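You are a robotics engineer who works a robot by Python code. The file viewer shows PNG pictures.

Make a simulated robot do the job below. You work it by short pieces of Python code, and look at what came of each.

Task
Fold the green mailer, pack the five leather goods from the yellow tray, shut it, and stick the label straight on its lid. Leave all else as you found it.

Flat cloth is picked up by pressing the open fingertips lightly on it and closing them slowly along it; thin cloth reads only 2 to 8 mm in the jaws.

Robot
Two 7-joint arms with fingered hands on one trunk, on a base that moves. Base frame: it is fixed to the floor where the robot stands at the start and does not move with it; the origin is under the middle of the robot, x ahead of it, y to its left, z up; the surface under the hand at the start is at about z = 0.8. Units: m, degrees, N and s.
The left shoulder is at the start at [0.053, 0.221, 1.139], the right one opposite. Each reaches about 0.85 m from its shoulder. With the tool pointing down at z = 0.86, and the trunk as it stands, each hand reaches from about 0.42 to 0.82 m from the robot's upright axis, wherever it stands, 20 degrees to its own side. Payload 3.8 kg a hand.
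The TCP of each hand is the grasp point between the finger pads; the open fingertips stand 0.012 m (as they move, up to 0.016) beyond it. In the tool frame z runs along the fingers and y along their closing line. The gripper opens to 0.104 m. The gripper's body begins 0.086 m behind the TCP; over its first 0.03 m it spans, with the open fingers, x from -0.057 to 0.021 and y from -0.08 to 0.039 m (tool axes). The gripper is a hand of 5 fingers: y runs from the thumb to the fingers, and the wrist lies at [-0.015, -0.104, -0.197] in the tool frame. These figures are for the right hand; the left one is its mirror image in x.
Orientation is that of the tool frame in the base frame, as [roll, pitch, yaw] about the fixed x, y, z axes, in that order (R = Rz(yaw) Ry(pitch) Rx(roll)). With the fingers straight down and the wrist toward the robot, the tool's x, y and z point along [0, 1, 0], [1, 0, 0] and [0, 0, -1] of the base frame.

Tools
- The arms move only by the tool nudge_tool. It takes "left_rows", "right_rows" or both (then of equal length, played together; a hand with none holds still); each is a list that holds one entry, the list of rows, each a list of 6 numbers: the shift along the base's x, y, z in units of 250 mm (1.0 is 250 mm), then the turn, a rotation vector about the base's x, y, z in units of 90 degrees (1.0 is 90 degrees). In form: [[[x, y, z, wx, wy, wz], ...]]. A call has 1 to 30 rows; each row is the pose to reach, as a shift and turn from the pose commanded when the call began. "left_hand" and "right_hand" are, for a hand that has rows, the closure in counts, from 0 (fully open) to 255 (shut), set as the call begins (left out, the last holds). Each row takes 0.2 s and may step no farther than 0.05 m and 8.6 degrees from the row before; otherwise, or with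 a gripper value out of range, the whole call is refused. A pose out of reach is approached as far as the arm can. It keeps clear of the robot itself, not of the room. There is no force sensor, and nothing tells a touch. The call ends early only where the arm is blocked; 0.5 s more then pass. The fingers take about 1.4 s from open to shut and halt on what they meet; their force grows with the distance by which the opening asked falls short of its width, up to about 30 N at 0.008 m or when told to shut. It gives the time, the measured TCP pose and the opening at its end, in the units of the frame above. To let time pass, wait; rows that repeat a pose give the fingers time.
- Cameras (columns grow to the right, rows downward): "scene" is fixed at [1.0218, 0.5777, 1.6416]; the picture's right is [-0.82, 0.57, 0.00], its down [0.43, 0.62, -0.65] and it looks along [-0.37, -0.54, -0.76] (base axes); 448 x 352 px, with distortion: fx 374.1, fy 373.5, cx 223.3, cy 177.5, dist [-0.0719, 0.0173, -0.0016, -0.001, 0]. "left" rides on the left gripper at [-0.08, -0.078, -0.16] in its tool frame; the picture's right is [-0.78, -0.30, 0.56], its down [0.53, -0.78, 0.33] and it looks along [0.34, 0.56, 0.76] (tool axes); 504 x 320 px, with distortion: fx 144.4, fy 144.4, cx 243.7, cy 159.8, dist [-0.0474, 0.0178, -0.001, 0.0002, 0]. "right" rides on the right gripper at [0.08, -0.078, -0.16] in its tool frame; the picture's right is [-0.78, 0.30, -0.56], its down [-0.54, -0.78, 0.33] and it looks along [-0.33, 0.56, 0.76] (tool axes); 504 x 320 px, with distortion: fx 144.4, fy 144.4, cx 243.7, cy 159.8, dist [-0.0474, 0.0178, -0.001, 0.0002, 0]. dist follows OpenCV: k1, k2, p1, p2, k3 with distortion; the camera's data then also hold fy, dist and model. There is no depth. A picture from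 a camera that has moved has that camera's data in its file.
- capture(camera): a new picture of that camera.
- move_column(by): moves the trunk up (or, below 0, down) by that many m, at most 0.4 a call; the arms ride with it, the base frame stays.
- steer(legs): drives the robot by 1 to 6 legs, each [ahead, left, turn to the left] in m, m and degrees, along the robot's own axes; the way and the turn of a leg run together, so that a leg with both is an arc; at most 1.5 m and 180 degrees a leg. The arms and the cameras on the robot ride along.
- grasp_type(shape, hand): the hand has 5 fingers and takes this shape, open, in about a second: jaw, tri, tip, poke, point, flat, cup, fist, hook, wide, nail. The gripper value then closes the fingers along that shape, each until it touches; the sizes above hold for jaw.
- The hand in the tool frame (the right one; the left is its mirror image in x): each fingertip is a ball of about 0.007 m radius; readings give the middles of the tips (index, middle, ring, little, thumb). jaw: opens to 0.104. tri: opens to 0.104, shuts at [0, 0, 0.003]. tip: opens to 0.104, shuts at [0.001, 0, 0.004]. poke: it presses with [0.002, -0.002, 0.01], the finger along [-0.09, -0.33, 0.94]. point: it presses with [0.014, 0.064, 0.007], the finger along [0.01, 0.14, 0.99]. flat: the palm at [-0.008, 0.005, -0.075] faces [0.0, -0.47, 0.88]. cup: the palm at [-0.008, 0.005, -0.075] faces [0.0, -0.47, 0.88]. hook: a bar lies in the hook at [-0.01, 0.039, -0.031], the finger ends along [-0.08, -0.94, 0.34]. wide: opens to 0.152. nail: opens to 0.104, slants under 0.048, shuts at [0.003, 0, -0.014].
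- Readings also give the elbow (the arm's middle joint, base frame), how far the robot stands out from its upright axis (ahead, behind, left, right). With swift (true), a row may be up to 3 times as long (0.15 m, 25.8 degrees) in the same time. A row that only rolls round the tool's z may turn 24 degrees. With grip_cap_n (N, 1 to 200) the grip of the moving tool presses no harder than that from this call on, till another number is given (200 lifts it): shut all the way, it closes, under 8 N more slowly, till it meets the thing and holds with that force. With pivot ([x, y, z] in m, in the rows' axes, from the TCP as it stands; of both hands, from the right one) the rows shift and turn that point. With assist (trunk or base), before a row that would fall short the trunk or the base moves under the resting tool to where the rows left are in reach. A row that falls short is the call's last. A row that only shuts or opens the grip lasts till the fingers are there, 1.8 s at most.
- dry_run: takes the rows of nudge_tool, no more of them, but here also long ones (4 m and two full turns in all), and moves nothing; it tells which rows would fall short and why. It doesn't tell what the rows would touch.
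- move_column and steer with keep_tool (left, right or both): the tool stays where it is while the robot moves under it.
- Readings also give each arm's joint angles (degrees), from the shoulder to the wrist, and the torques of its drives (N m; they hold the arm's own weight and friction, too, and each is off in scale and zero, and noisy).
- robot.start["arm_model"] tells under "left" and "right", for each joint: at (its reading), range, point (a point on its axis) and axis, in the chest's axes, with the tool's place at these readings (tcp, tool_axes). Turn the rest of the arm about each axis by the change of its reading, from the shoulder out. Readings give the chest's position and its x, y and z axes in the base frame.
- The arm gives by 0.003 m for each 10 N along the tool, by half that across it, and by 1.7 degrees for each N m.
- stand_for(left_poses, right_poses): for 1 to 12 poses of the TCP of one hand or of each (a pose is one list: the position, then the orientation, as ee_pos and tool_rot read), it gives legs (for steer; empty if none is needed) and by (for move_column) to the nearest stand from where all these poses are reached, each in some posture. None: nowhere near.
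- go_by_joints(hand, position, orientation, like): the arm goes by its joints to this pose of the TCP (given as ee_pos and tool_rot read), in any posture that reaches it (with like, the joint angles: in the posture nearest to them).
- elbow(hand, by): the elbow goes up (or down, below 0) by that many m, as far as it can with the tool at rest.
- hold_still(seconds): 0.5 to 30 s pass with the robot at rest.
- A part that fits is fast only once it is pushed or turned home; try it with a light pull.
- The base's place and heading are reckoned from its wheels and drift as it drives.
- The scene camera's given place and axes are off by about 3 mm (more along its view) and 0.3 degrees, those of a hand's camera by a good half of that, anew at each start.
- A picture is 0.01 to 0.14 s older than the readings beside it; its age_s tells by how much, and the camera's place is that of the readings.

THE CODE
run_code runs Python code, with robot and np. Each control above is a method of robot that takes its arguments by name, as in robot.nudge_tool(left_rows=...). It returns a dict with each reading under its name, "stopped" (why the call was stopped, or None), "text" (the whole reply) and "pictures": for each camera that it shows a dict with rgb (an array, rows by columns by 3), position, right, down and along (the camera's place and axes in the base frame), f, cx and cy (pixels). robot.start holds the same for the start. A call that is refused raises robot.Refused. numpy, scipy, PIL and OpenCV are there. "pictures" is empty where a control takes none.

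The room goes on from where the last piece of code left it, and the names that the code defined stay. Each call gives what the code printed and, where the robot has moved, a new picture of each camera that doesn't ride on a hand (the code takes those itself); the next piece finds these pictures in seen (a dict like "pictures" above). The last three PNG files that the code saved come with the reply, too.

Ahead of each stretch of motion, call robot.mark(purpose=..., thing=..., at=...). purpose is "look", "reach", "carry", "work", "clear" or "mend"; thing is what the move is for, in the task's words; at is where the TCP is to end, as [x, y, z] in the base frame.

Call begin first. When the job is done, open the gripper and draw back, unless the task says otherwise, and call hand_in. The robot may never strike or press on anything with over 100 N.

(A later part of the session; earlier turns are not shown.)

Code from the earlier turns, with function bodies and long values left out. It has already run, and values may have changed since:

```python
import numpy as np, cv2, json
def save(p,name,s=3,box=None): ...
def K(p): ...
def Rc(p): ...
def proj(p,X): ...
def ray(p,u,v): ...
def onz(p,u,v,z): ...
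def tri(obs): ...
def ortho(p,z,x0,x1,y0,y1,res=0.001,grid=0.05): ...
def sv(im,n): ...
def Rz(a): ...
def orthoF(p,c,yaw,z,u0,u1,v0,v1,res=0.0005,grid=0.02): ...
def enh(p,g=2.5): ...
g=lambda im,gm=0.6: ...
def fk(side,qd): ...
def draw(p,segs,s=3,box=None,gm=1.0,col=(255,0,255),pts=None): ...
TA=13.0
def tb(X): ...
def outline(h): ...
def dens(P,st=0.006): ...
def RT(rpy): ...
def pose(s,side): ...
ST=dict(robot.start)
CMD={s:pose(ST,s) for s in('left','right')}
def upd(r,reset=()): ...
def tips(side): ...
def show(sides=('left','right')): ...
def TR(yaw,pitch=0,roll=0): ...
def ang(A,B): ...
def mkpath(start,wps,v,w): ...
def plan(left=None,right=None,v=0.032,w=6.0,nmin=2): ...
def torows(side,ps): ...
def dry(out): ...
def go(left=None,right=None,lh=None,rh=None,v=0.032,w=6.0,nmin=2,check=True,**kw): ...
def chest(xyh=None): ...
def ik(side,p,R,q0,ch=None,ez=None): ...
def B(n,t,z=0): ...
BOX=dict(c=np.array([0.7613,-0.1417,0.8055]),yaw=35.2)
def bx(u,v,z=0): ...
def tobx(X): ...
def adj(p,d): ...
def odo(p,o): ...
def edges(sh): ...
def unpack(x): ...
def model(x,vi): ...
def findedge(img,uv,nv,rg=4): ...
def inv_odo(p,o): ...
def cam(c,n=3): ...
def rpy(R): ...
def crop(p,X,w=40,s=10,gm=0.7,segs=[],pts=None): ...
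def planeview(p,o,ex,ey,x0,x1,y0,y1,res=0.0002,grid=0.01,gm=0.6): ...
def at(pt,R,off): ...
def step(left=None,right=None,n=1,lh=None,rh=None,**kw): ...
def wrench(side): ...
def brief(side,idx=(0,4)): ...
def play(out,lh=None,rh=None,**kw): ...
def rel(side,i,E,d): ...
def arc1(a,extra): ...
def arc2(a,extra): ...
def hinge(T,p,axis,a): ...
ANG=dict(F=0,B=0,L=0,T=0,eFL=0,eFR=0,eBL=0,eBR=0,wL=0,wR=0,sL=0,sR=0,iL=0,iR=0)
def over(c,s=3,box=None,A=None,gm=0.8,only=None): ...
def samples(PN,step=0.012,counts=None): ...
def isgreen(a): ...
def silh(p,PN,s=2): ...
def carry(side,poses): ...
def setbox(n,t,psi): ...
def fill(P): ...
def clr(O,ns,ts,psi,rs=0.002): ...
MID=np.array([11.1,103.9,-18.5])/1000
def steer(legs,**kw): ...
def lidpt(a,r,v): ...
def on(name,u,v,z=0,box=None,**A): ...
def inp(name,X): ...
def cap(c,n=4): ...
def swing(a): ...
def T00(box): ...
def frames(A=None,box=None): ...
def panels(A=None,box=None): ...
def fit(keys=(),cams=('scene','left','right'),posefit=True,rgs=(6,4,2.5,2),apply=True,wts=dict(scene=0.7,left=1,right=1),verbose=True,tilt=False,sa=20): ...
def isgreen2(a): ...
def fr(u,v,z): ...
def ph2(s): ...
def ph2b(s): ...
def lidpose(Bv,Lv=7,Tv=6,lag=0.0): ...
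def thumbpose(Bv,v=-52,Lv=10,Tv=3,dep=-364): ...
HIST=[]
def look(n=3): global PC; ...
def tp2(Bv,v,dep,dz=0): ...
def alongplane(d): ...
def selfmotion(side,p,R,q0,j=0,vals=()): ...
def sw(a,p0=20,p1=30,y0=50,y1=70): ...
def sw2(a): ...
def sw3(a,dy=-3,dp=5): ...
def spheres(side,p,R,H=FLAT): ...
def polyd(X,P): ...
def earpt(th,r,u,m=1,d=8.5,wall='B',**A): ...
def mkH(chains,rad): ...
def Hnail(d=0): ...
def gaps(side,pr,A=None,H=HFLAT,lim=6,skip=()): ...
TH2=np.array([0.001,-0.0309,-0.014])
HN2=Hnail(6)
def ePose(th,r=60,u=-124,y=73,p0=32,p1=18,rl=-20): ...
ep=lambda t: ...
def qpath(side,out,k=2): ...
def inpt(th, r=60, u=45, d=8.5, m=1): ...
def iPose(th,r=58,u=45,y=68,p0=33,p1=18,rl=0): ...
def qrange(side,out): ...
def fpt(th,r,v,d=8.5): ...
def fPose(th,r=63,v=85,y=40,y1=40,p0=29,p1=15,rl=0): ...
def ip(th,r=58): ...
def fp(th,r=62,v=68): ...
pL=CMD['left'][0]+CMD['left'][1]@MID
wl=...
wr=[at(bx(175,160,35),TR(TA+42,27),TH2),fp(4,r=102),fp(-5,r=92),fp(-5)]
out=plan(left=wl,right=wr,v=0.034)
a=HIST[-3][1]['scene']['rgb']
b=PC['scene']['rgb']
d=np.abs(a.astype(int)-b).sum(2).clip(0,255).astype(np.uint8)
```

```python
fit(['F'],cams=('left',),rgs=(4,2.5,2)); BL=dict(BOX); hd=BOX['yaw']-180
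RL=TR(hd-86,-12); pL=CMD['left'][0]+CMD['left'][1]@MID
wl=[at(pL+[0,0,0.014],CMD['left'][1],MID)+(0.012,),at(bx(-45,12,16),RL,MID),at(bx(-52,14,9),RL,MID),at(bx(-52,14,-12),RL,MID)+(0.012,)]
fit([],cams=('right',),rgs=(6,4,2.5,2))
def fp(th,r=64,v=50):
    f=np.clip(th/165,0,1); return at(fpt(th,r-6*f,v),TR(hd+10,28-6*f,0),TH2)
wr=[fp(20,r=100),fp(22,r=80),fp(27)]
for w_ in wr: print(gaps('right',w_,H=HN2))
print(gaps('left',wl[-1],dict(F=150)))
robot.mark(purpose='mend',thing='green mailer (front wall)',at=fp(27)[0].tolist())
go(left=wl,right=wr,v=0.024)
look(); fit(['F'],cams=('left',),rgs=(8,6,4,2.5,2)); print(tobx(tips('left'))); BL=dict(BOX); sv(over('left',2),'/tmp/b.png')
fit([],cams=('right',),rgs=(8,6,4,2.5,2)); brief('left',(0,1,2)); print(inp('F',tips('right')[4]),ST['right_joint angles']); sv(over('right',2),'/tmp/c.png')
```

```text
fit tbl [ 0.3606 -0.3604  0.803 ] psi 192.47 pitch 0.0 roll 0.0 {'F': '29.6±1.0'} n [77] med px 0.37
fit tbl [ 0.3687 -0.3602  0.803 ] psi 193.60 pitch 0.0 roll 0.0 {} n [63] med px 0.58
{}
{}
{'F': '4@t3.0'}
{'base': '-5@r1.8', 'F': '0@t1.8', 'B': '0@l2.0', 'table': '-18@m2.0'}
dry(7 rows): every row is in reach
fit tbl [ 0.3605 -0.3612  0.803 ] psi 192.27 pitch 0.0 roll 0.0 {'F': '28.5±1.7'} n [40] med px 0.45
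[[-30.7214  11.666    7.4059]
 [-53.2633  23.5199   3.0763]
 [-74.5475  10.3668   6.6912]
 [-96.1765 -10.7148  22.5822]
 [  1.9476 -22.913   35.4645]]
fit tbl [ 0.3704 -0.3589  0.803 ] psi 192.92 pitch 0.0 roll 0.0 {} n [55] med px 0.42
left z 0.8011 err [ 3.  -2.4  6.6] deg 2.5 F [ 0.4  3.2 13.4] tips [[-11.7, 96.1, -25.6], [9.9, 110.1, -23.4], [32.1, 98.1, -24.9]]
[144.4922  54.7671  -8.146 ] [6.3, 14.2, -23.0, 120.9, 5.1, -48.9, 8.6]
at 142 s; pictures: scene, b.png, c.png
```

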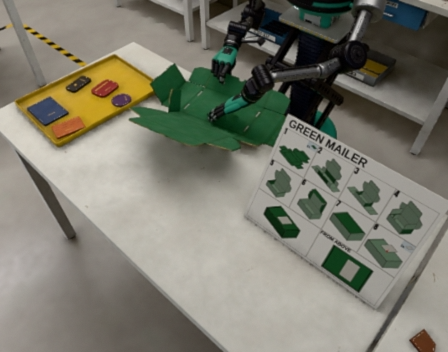

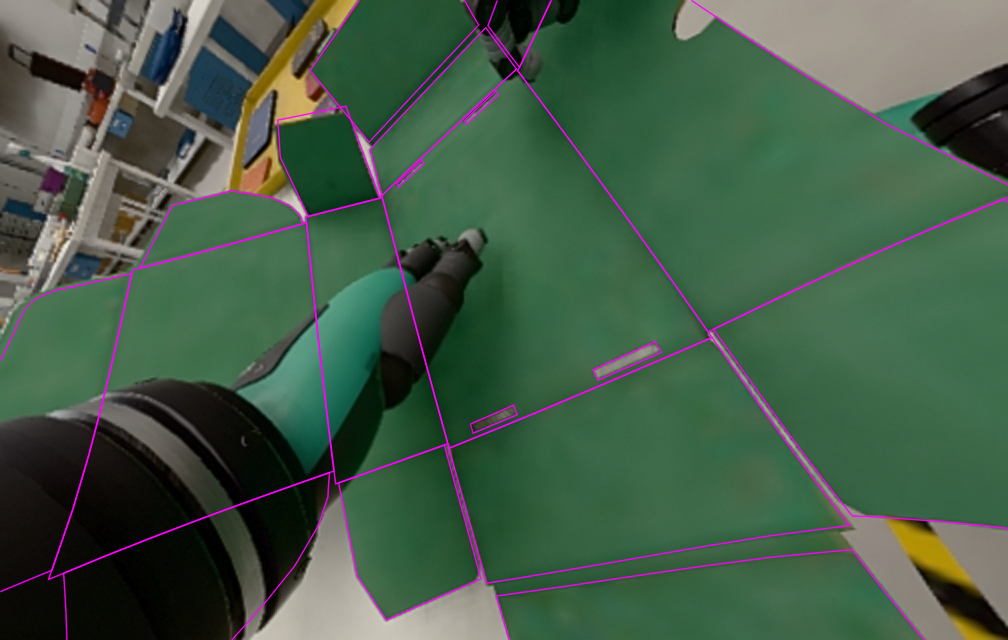

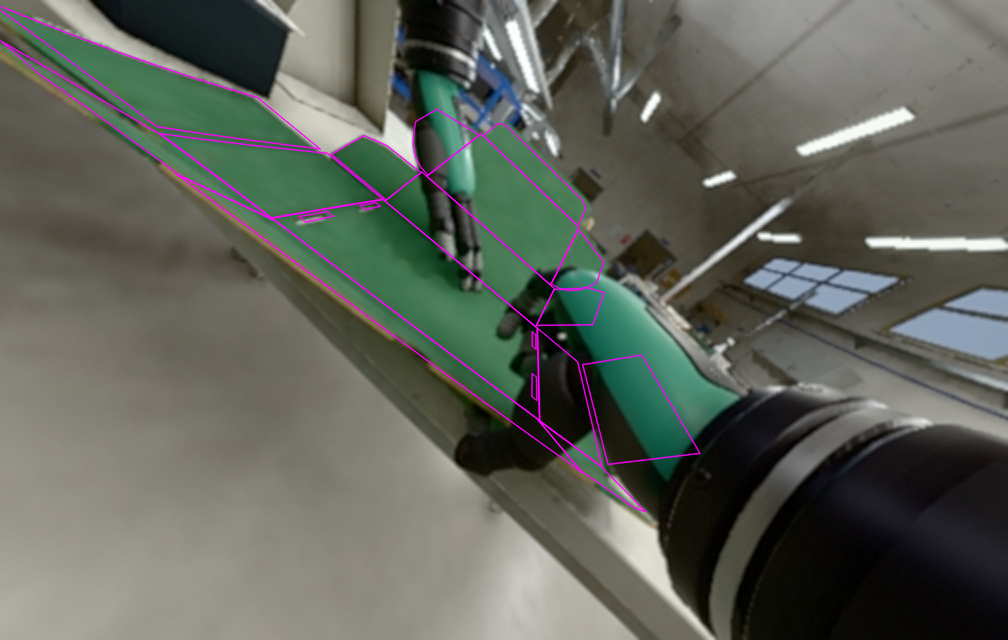

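```python
BOX.update(BL); ANG['F']=31; fit(['F'],cams=('right',),rgs=(6,4,2.5,2),tilt=True,apply=False); fit(['F'],cams=('right',),rgs=(6,4,2.5,2))
BOX['c']=(BOX['c']+BL['c'])/2; BOX['yaw']=BL['yaw']; print(inp('F',tips('right')[4]))
def fp(th,r=64,v=56):
    f=np.clip(th/165,0,1); return at(fpt(th,r-6*f,v),TR(hd+8,28-6*f,0),TH2)
robot.mark(purpose='work',thing='green mailer (front wall)',at=fp(172)[0].tolist())
step(left=[0,0,-0.005],n=1)
go(right=[fp(t) for t in(45,65,85,105)],v=0.02)
look(); b1=dict(BOX); BOX.update(BL); ANG['F']=105; fit(['F'],cams=('left',),rgs=(8,6,4,2.5,2)); sv(over('left',2),'/tmp/b.png'); BOX.update(b1); sv(over('right',2),'/tmp/c.png'); brief('left',(0,1,2)); brief('right')
```

```text
fit tbl [ 0.3536 -0.3716  0.805 ] psi 193.28 pitch 0.5 roll -0.4 {'F': '37.6±1.0'} n [54] med px 0.29
fit tbl [ 0.3608 -0.3618  0.803 ] psi 192.52 pitch 0.0 roll 0.0 {'F': '33.3±0.5'} n [52] med px 0.23
[134.6557  55.8969  -7.4346]
dry(6 rows): every row is in reach
fit tbl [ 0.3616 -0.3609  0.803 ] psi 192.68 pitch 0.0 roll 0.0 {'F': '100.6±0.2'} n [109] med px 0.28
left z 0.8016 err [ 5.4 -5.4 12.1] deg 4.2 F [-2.1  6.4  6.8] tips [[-12.0, 96.0, -25.4], [11.5, 107.0, -20.8], [33.4, 97.6, -23.2]]
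right z 0.8660 err [-1.4 -1.   2.8] deg 0.2 F [ 4.6  0.6 16.2] tips [[0.9, 28.1, -12.5], [0.9, -30.4, -15.1]]
at 144 s; pictures: scene, b.png, c.png
```

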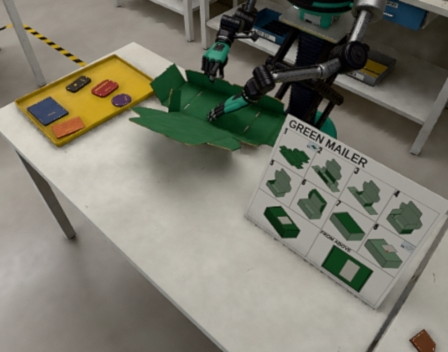

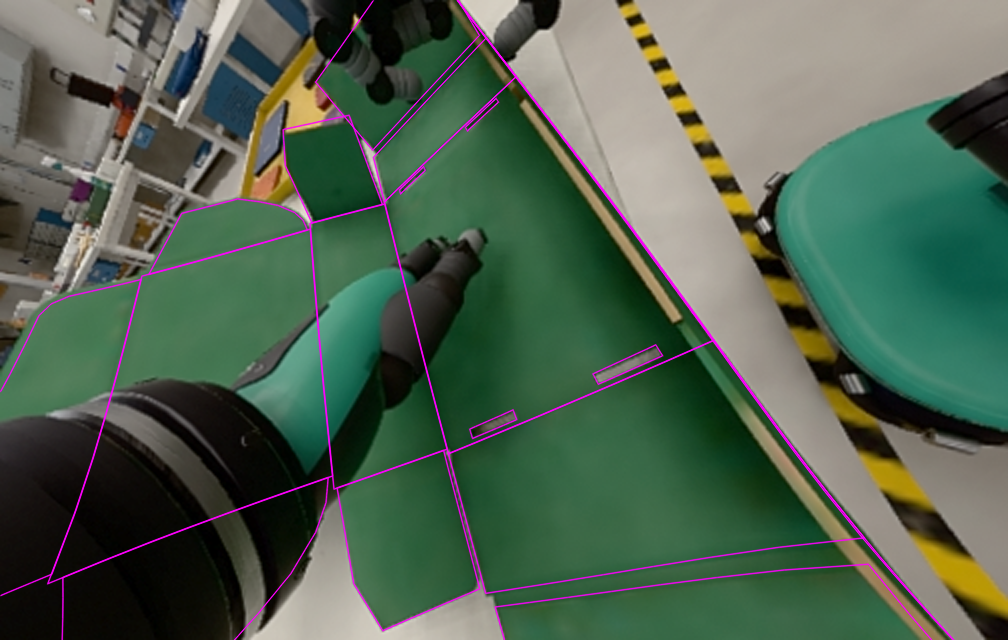

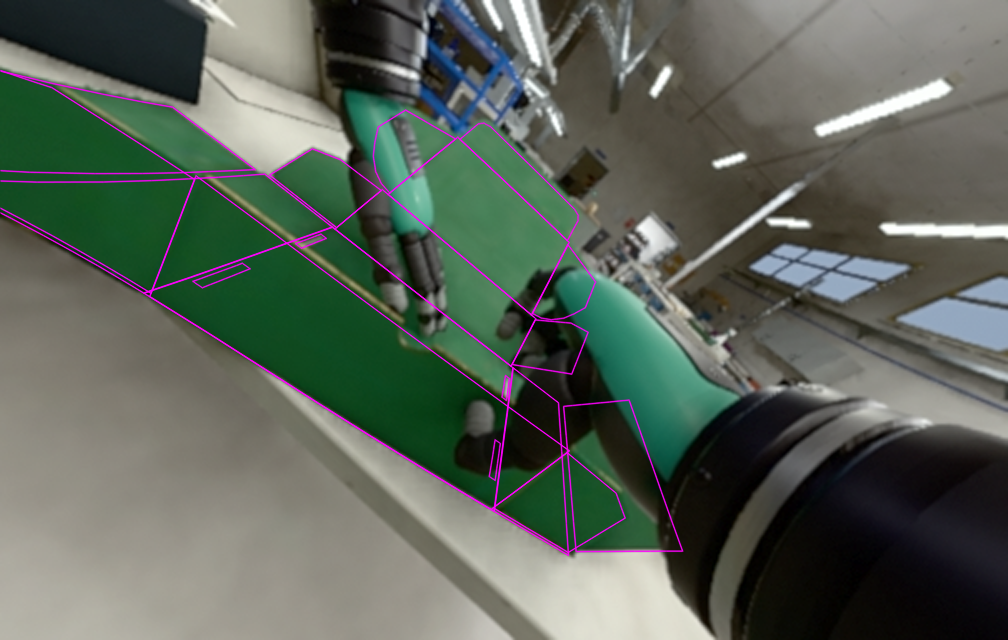

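```python
go(right=[fp(t) for t in(125,145,160,174)],v=0.022)
look(); ANG['F']=172; sv(over('right',2),'/tmp/a.png'); brief('right'); brief('left',(1,))
go(right=[fp(150,v=58),fp(125,v=62),fp(100,v=70),fp(75,v=82),fp(50,v=98)],v=0.03)
ANG['F']=60; look(); BOX.update(BL); fit(['F','eFL','eBL','iL'],cams=('left',),rgs=(10,8,6,4,2.5,2));BL=dict(BOX); sv(over('left',2),'/tmp/b.png')
fit(['F'],cams=('right',),rgs=(10,8,6,4,2.5,2)); sv(over('right',2),'/tmp/c.png'); print(inp('F',tips('right')[4]))
```

```text
dry(5 rows): every row is in reach
right z 0.8387 err [-5.1 -2.9 22.6] deg 0.4 F [ 17.8   6.9 -11.2] tips [[0.9, 28.1, -12.5], [0.4, -26.1, -15.7]]
left z 0.8015 err [ 2.4 -4.7 12. ] deg 4.0 F [-9.1  4.7  9.9] tips [[16.8, 105.7, -20.3]]
dry(6 rows): every row is in reach
fit tbl [ 0.3652 -0.3578  0.803 ] psi 193.57 pitch 0.0 roll 0.0 {'F': '-23.9±0.8', 'eFL': '7.7±1.6', 'eBL': '78.9±1.2', 'iL': '62.6±1.1'} n [42] med px 0.29
fit tbl [ 0.3664 -0.3576  0.803 ] psi 193.82 pitch 0.0 roll 0.0 {'F': '-23.9±20.0'} n [41] med px 0.39
[115.2095  99.029   66.1365]
at 147 s; pictures: scene, a.png, b.png, c.png
```

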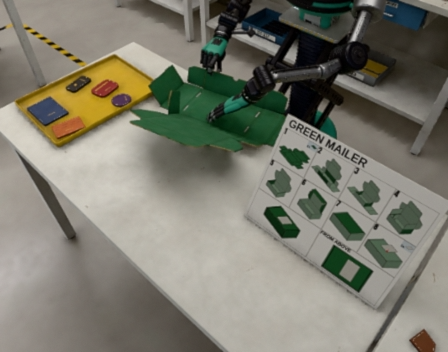

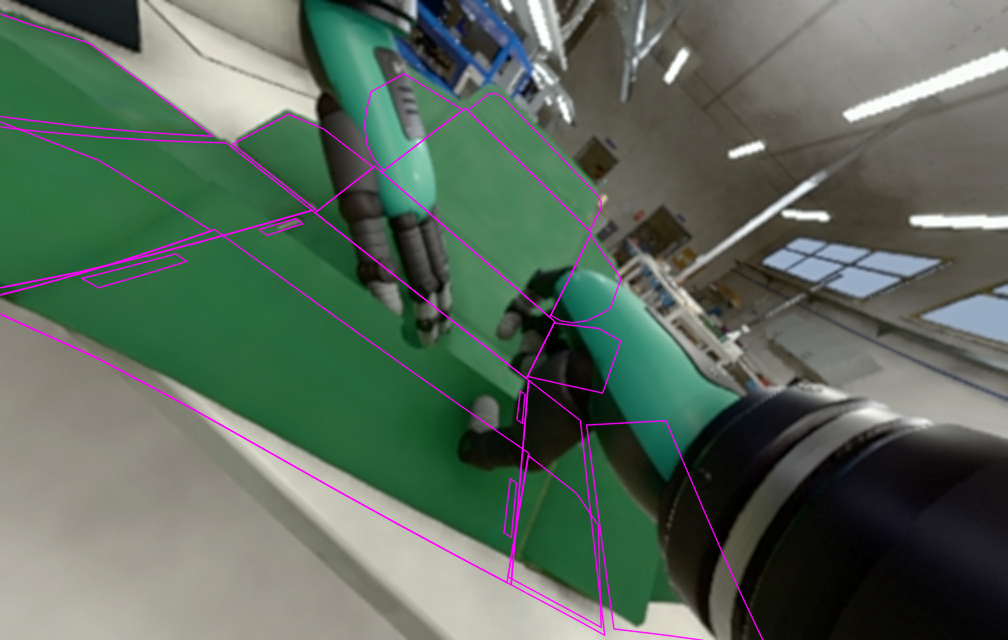

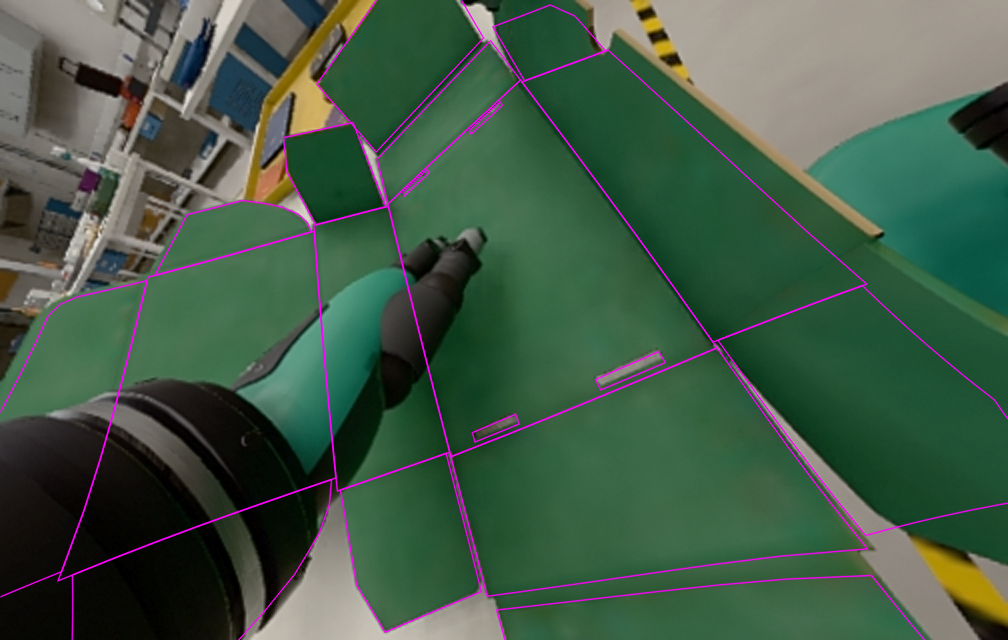

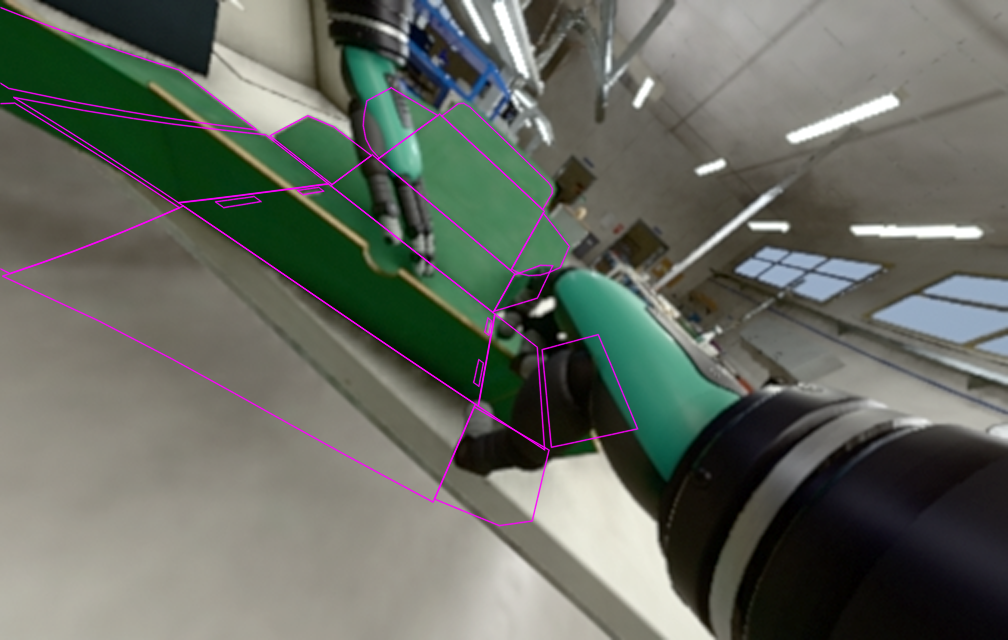

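```python
for F0 in (62,70,78,86):
    ANG.update(F=F0,eFL=0,eBL=70,iL=58); fit(['F','eBL','iL'],cams=('right','scene'),rgs=(4,3,2.5,2),apply=False,sa=8)
p=PC['right']
ims=[]
for F0 in (66,74,82):
    ANG['F']=F0; ims.append(over('right',2,box=(0,0,330,260),only=['F','eFR','eFL']))
sv(np.hstack(ims),'/tmp/a.png')
ANG['F']=74; sv(over('scene',5,box=(120,50,320,170)),'/tmp/b.png')
sv(over('left',4,box=(110,0,330,140)),'/tmp/c.png')
```

```text
fit tbl [ 0.3613 -0.3616  0.803 ] psi 193.80 pitch 0.0 roll 0.0 {'F': '79.4±1.3', 'eBL': '29.1±3.1', 'iL': '48.0±1.8'} n [45, 92] med px 0.45
fit tbl [ 0.3608 -0.3614  0.803 ] psi 193.81 pitch 0.0 roll 0.0 {'F': '80.8±1.3', 'eBL': '21.3±1.7', 'iL': '47.7±1.7'} n [47, 84] med px 0.47
fit tbl [ 0.3614 -0.3613  0.803 ] psi 193.74 pitch 0.0 roll 0.0 {'F': '80.2±0.9', 'eBL': '68.0±8.3', 'iL': '47.7±1.8'} n [46, 88] med px 0.49
fit tbl [ 0.3613 -0.3614  0.803 ] psi 193.78 pitch 0.0 roll 0.0 {'F': '80.4±0.9', 'eBL': '68.0±8.3', 'iL': '47.8±1.8'} n [46, 86] med px 0.50
at 147 s; pictures: a.png, b.png, c.png
```

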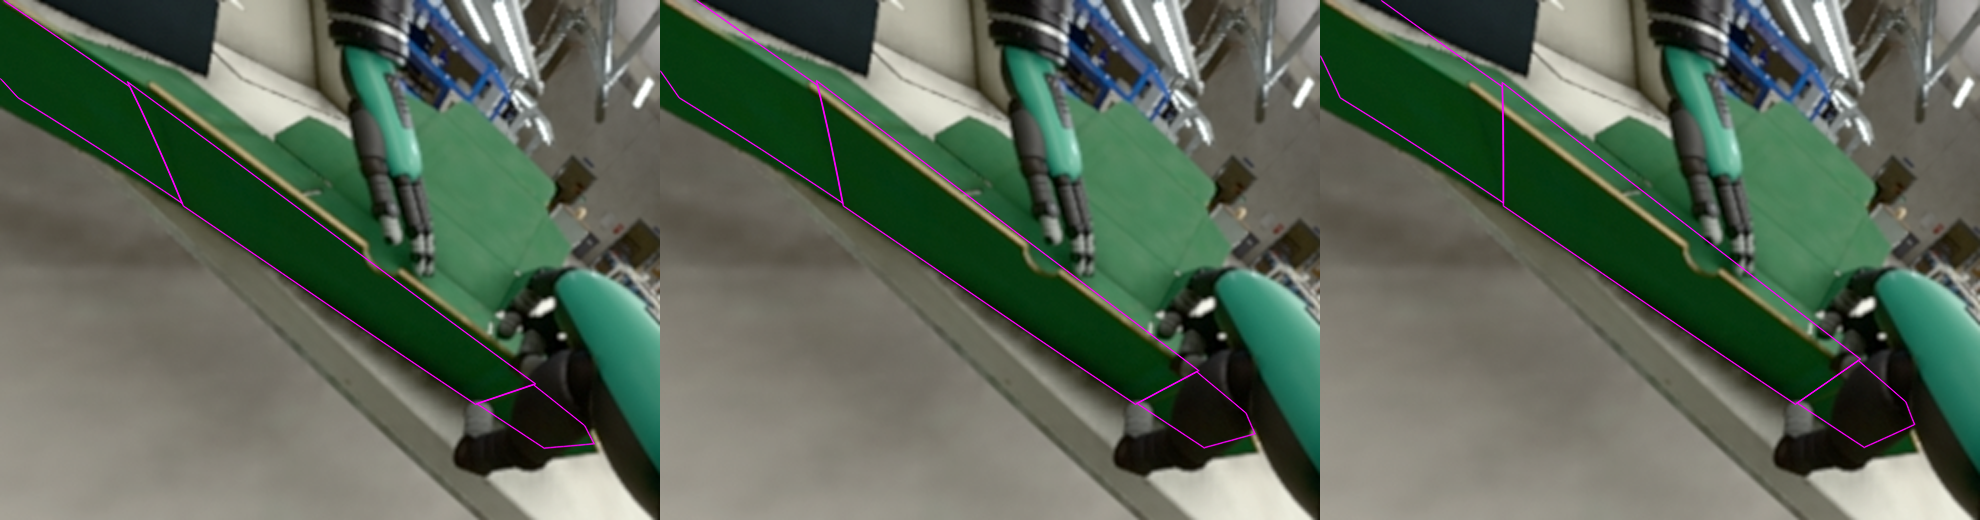

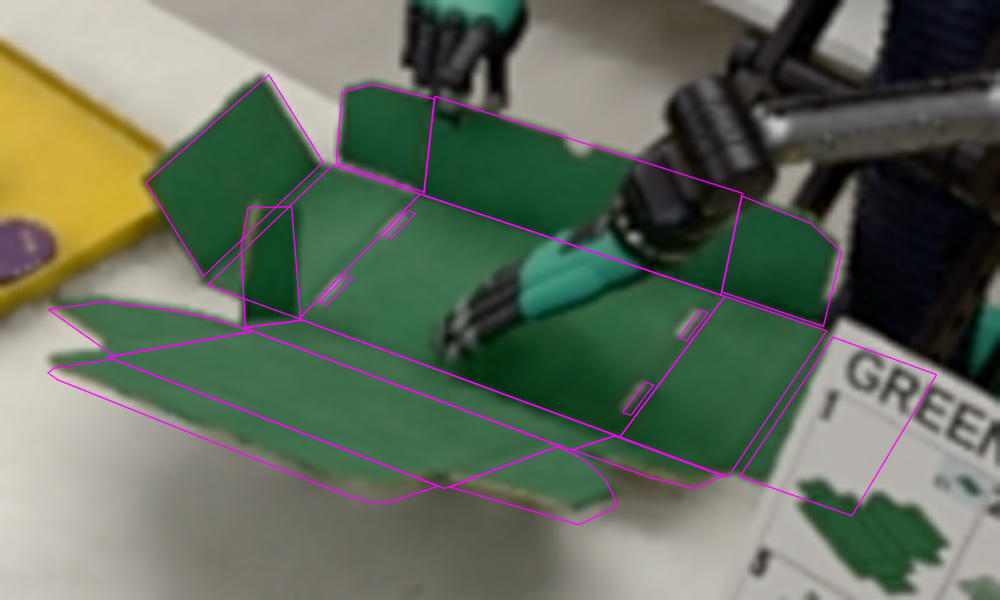

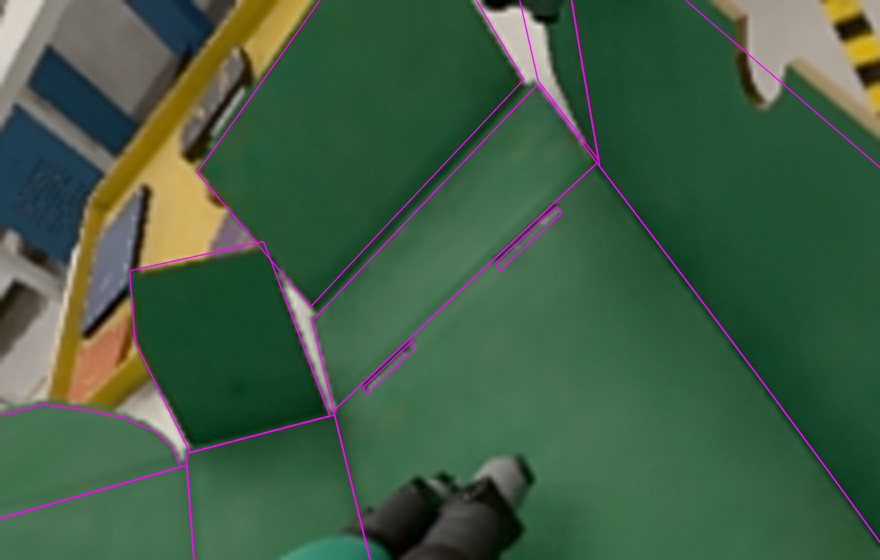

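```python
BOX.update(BL); ANG.update(F=71,eFL=0,eBL=70,iL=58); fit(['B','eBL'],cams=('left',),rgs=(4,2.5,2),sa=8); BL=dict(BOX); print(tobx(tips('left')))
hd=BOX['yaw']-180
RL=TR(hd-88,-13); pL=CMD['left'][0]+CMD['left'][1]@MID
wl=[at(pL+[0,0,0.025],CMD['left'][1],MID)+(0.014,),at(bx(-57,32,14),RL,MID),at(bx(-58,36,9),RL,MID),at(bx(-58,36,-14),RL,MID)+(0.012,)]
def fp(th,r=64,v=86):
    f=np.clip(th/175,0,1); return at(fpt(th,r-6*f,v),TR(hd+6,28-12*f,0),TH2)
robot.mark(purpose='mend',thing='green mailer (front wall)',at=fp(177)[0].tolist())
go(left=wl,v=0.024)
look(); fit(['B'],cams=('left',),rgs=(4,2.5,2),sa=8); BL=dict(BOX); print(tobx(tips('left'))); brief('left',(1,))
print([gaps('left',pose(ST,'left'),dict(F=f),skip=('base','B')) for f in (140,150,160,170)])
sv(over('left',2),'/tmp/b.png')
```

```text
fit tbl [ 0.3667 -0.3585  0.803 ] psi 193.96 pitch 0.0 roll 0.0 {'B': '33.1±0.1', 'eBL': '77.5±1.3'} n [49] med px 0.24
[[-28.9633  16.3703  11.697 ]
 [-52.3511  23.8336   4.1149]
 [-74.3827  14.617   10.0952]
 [-94.6516  -6.0182  27.2025]
 [  2.642  -17.6957  37.4649]]
dry(6 rows): every row is in reach
fit tbl [ 0.3664 -0.3628  0.803 ] psi 193.71 pitch 0.0 roll 0.0 {'B': '32.7±0.1'} n [32] med px 0.30
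[[ -36.0404   25.7292   12.866 ]
 [ -53.7951   31.9528    4.8726]
 [ -81.6788   25.8425   10.9375]
 [-102.8505    6.2181   28.1406]
 [  -6.1443   -8.3434   40.1242]]
left z 0.8060 err [ 0.7 -0.  11.7] deg 4.1 F [ 4.1 -1.8  7.9] tips [[5.3, 103.6, -18.1]]
[{'table': '-0@m2.0'}, {'table': '-0@m2.0'}, {'table': '-0@m2.0'}, {'table': '-0@m2.0'}]
at 149 s; pictures: scene, b.png
```

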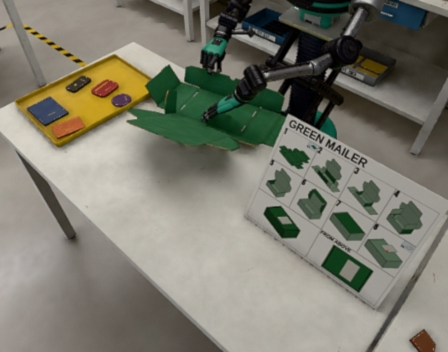

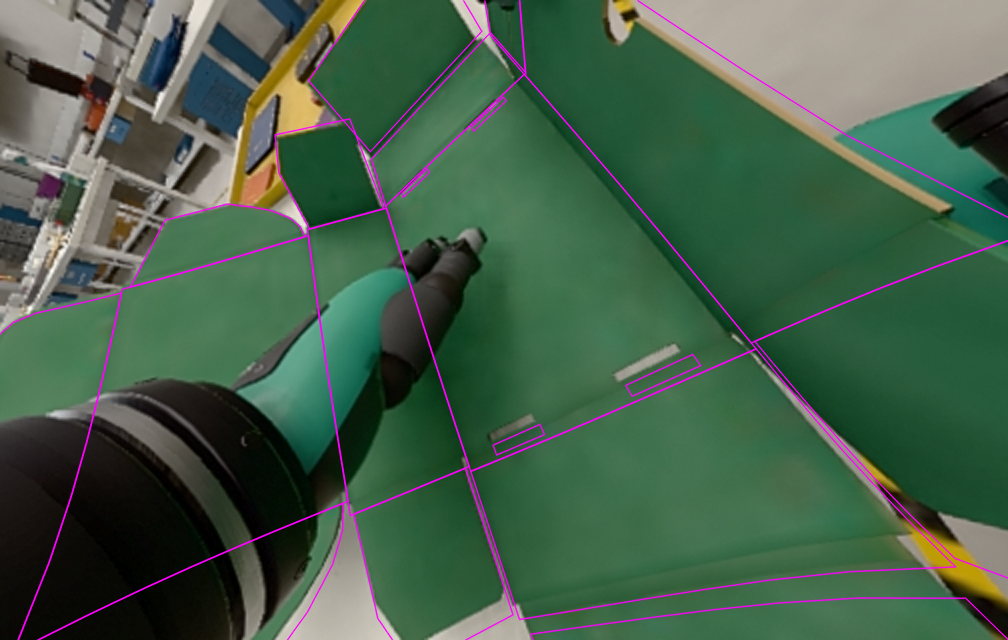

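```python
fit(['B','F'],cams=('left',),rgs=(12,8,6,4,2.5,2),sa=3,tilt=True,apply=False)
fit(['B'],cams=('left',),rgs=(12,8,6,4,2.5,2),sa=3); BL=dict(BOX); print(tobx(tips('left')))
fit(['B'],cams=('right','scene'),rgs=(6,4,2.5,2),sa=3); print(inp('F',tips('right')[4]))
sv(over('right',2),'/tmp/c.png'); sv(over('scene',4,box=(120,40,320,170)),'/tmp/a.png')
```

```text
fit tbl [ 0.3723 -0.3697  0.8021] psi 194.36 pitch -1.4 roll -0.4 {'B': '34.9±0.5', 'F': '71.5±0.7'} n [49] med px 0.20
fit tbl [ 0.3733 -0.37    0.803 ] psi 194.44 pitch 0.0 roll 0.0 {'B': '32.3±0.1'} n [47] med px 0.85
[[-30.8321  17.5107  12.866 ]
 [-48.5063  23.9596   4.8726]
 [-76.4655  18.2044  10.9375]
 [-97.8849  -1.1492  28.1406]
 [ -1.3718 -16.9394  40.1242]]
fit tbl [ 0.3725 -0.3709  0.803 ] psi 194.20 pitch 0.0 roll 0.0 {'B': '33.6±0.1'} n [41, 78] med px 0.19
[146.0473  83.9475 -42.2645]
at 149 s; pictures: c.png, a.png
```

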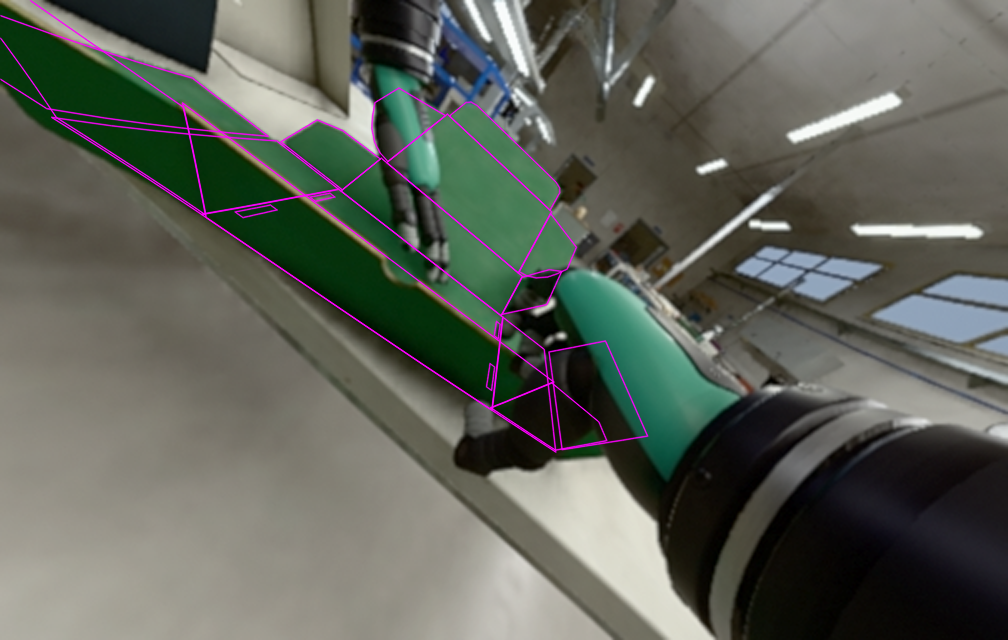

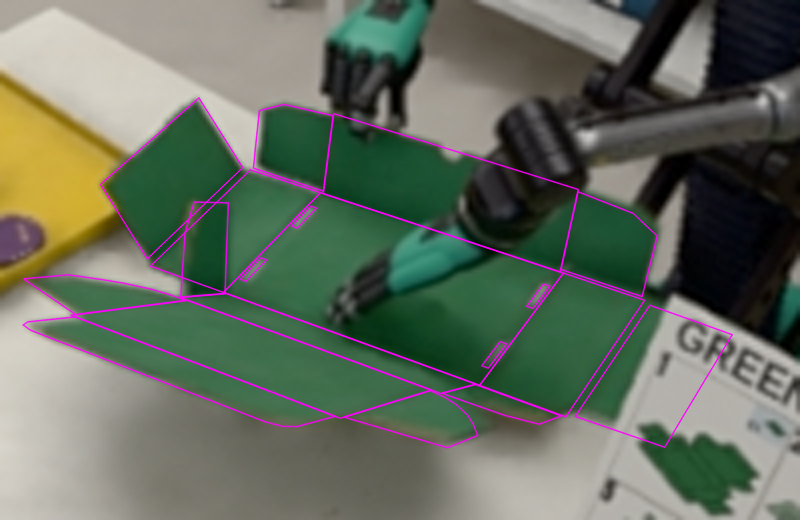

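```python
hd=BOX['yaw']-180
robot.mark(purpose='work',thing='green mailer (front wall)',at=fp(177)[0].tolist())
go(right=[fp(t,v=80) for t in(68,90,110,130,145,157)],v=0.024)
brief('right'); brief('left',(1,4)); look(); ANG['F']=157; sv(over('right',3,box=(100,80,330,280)),'/tmp/a.png'); sv(over('left',3,box=(150,0,400,200)),'/tmp/b.png'); print(tobx(tips('right')[4]))
```

```text
dry(7 rows): every row is in reach
right z 0.8387 err [-1.8 -3.1  9.2] deg 0.5 F [9.6 4.2 8.4] tips [[0.9, 28.1, -12.5], [-0.3, -29.6, -15.6]]
left z 0.8023 err [ 2.7 -4.5  8. ] deg 2.9 F [-4.7  4.6 14.4] tips [[15.1, 109.1, -23.2], [-40.8, 56.7, -46.6]]
[33.4985 83.3105 41.6185]
at 151 s; pictures: scene, a.png, b.png
```

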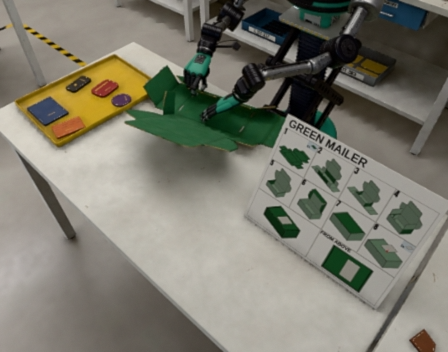

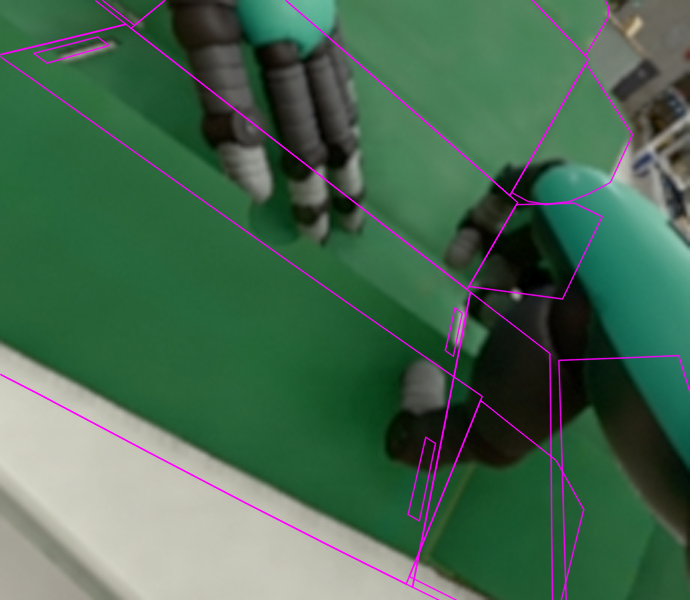

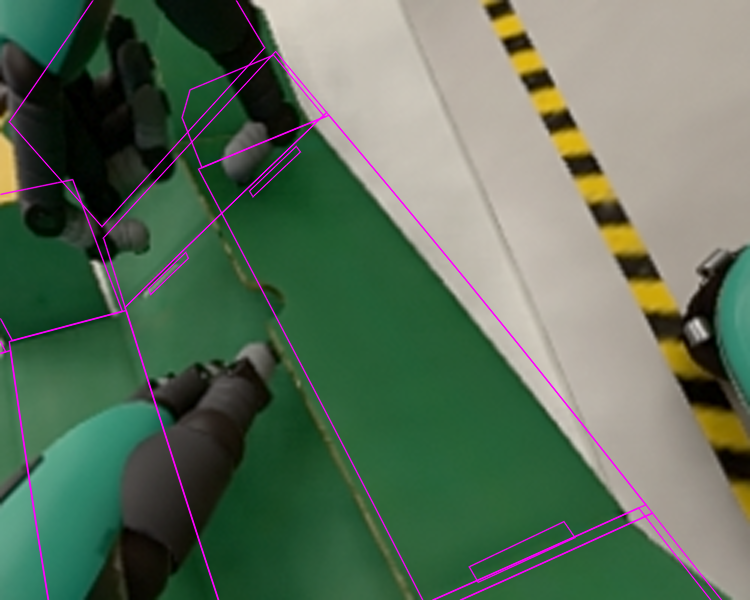

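```python
pL=CMD['left'][0]+CMD['left'][1]@MID
go(left=[at(pL+[0,0,0.003],TR(hd-88,-26),MID)],v=0.02)
brief('right'); brief('left',(1,4)); look(); print(tobx(tips('right')[4]),tobx(tips('left')[4])); sv(over('right',3,box=(100,80,330,280)),'/tmp/a.png'); sv(over('left',3,box=(150,0,400,200)),'/tmp/b.png')
```

```text
dry(4 rows): every row is in reach
right z 0.8388 err [-0.4 -2.2  9.3] deg 0.4 F [7.  3.5 7.7] tips [[0.9, 28.1, -12.5], [0.4, -30.5, -14.9]]
left z 0.8304 err [ 4.7 -5.7  9.5] deg 3.4 F [-9.1  4.3 15. ] tips [[10.5, 106.4, -18.8], [-40.8, 56.7, -46.6]]
[32.5612 82.5119 40.7809] [-4.587   1.1727 47.8867]
at 152 s; pictures: scene, a.png, b.png
```

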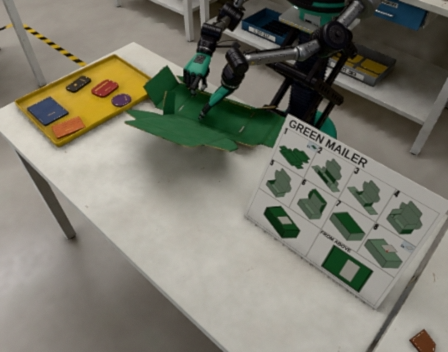

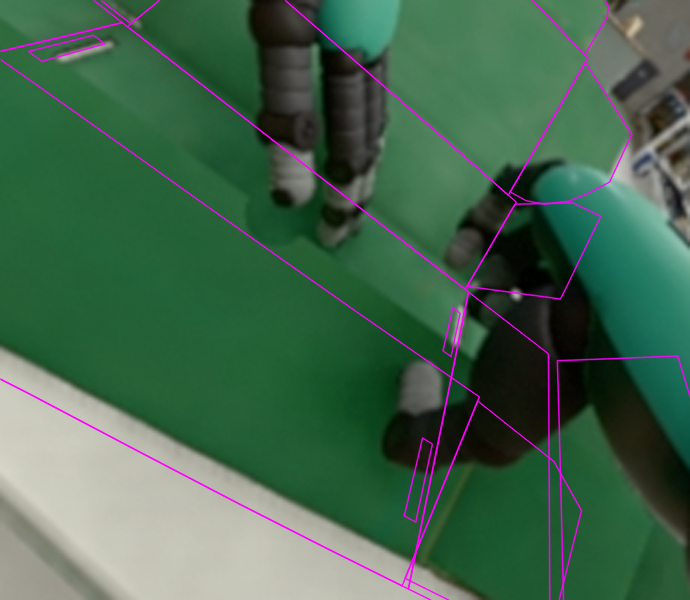

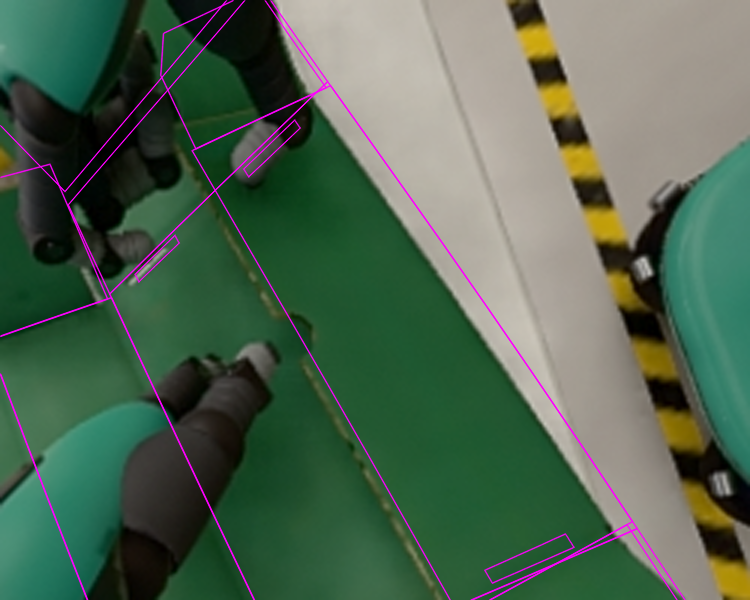

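```python
upd(robot.hold_still(seconds=3))
BOX['c']=BOX['c']-Rz(BOX['yaw'])[:,0]*0.004
go(right=[fp(135,v=81),fp(110,v=84),fp(85,v=92),fp(62,v=104)],v=0.028)
ANG['F']=74; look(); fit(['F','B'],cams=('right','scene'),rgs=(6,4,2.5,2),sa=8); print(inp('F',tips('right')[4])); sv(over('right',2),'/tmp/c.png')
b1=dict(BOX); fit(['F','B','eBL','iL'],cams=('left',),rgs=(8,6,4,2.5,2),sa=5,tilt=True); sv(over('left',2),'/tmp/b.png'); BL=dict(BOX); BOX.update(b1)
```

```text
dry(5 rows): every row is in reach
fit tbl [ 0.3781 -0.3735  0.803 ] psi 194.64 pitch 0.0 roll 0.0 {'F': '79.3±1.2', 'B': '33.6±0.1'} n [59, 89] med px 0.23
[141.3242  99.8172 -26.7964]
fit tbl [ 0.3788 -0.3716  0.8021] psi 194.67 pitch 0.4 roll -0.1 {'F': '80.5±0.4', 'B': '33.0±1.2', 'eBL': '79.7±0.9', 'iL': '64.4±3.7'} n [57] med px 0.22
at 157 s; pictures: scene, c.png, b.png
```

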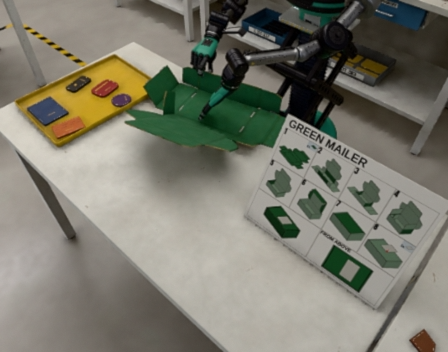

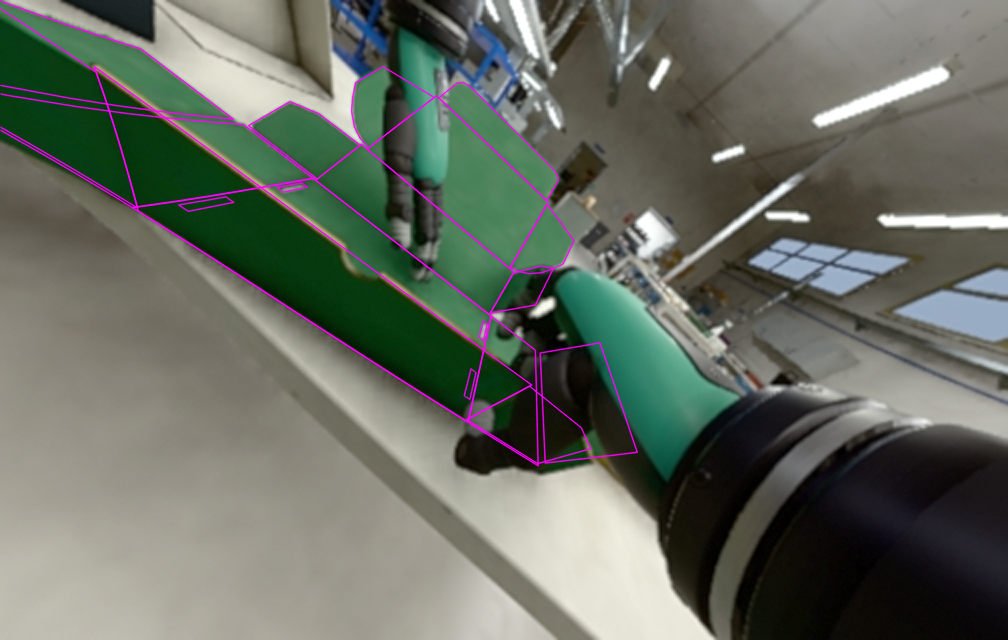

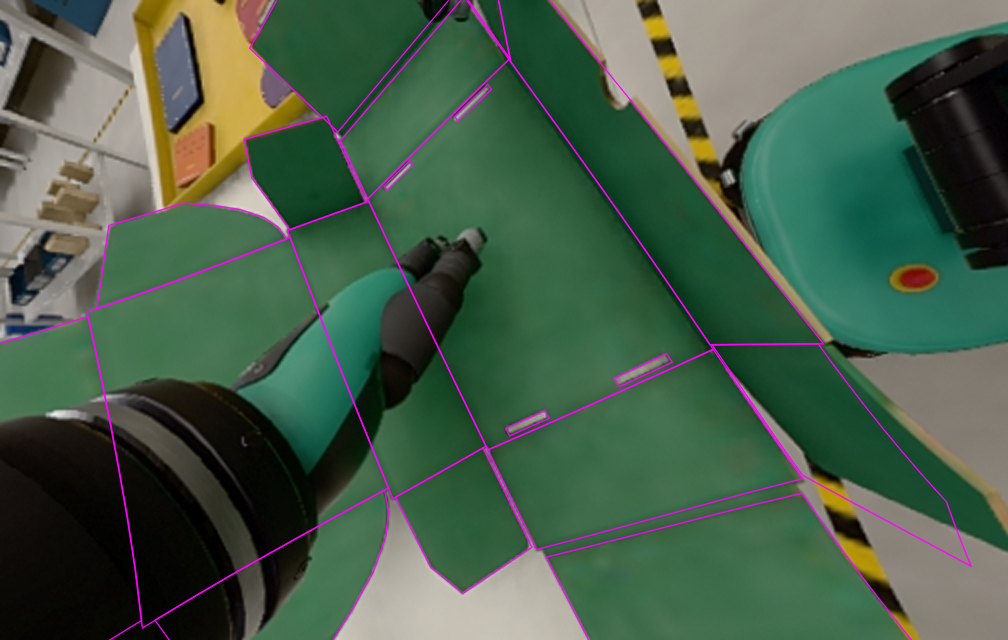

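```python
fit(['eFR','eFL'],cams=('left','right','scene'),rgs=(12,8,4,2.5,2),posefit=False,sa=10)
ANG['F']=80; hd=BOX['yaw']-180
def fe(th,r=61,a=50):
    f=np.clip(th/165,0,1); return at(earpt(th,r,82+a,wall='F'),TR(hd+8+72*f,20-16*f,0),TH2)
for th in (-18,0,30,60,90,120,150,168): print(th,gaps('right',fe(th),dict(eFL=max(th,-5)),H=HN2))
w0=at(on('F',137,150,-26),TR(hd+7,21),TH2); print(gaps('right',w0,H=HN2),gaps('right',pose(ST,'right'),H=HN2))
out=plan(right=[w0]+[fe(t) for t in(-16,10,35,60,90,120,145,168)],v=0.026); dry(out); print(qrange('right',out))
```

```text
fit tbl [ 0.3781 -0.3735  0.803 ] psi 194.64 pitch 0.0 roll 0.0 {'eFR': '-6.1±0.2', 'eFL': '-9.1±0.4'} n [65, 60, 93] med px 0.57
-18 {'eFL': '2@m2.2'}
0 {'eFL': '1@t3.0'}
30 {'eFL': '1@t3.0'}
60 {'eFL': '1@t3.0'}
90 {'eFL': '1@t3.0'}
120 {'eFL': '1@t3.0'}
150 {'eFL': '1@t3.0'}
168 {'eFL': '1@t3.0'}
{'eFL': '3@m2.2'} {'F': '-5@m2.0', 'eFL': '2@r2.0'}
dry(17 rows): every row is in reach
min [ 20.  17. -39.  66.  20. -86. -63.] max [ 60.  37. -19. 117.  78. -51.  15.] step 9 err 0.0
at 157 s; pictures: scene
```

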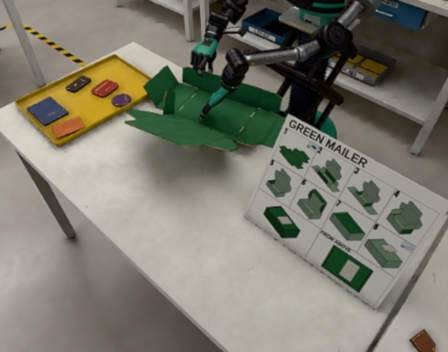

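```python
w0=at(on('F',150,135,-20),TR(hd+7,24),TH2); w1=at(earpt(-16,62,82+62,wall='F'),TR(hd+8,24),TH2)
print(gaps('right',w1,H=HN2),gaps('right',w1,dict(F=92),H=HN2))
robot.mark(purpose='reach',thing='green mailer (front ear)',at=w1[0].tolist())
go(right=[w0,w1],v=0.026)
look(); fit(['F','eFL'],cams=('right','scene'),rgs=(8,6,4,2.5,2),sa=8); print(inp('eFL',tips('right')[4])); sv(over('right',2),'/tmp/c.png')
b1=dict(BOX); BOX.update(BL); fit(['F','eFR','eBL','iL'],cams=('left',),rgs=(8,6,4,2.5,2),sa=5); sv(over('left',2),'/tmp/b.png'); BL=dict(BOX); BOX.update(b1)
```

```text
{} {}
dry(5 rows): every row is in reach
fit tbl [ 0.3776 -0.3763  0.803 ] psi 195.09 pitch 0.0 roll 0.0 {'F': '81.6±0.8', 'eFL': '-9.5±0.8'} n [74, 98] med px 0.39
[144.1682 178.5112 -16.2833]
fit tbl [ 0.3797 -0.3731  0.8021] psi 194.67 pitch 0.4 roll -0.1 {'F': '80.1±0.2', 'eFR': '-7.0±0.3', 'eBL': '78.6±0.9', 'iL': '64.5±2.5'} n [73] med px 0.21
at 159 s; pictures: scene, c.png, b.png
```

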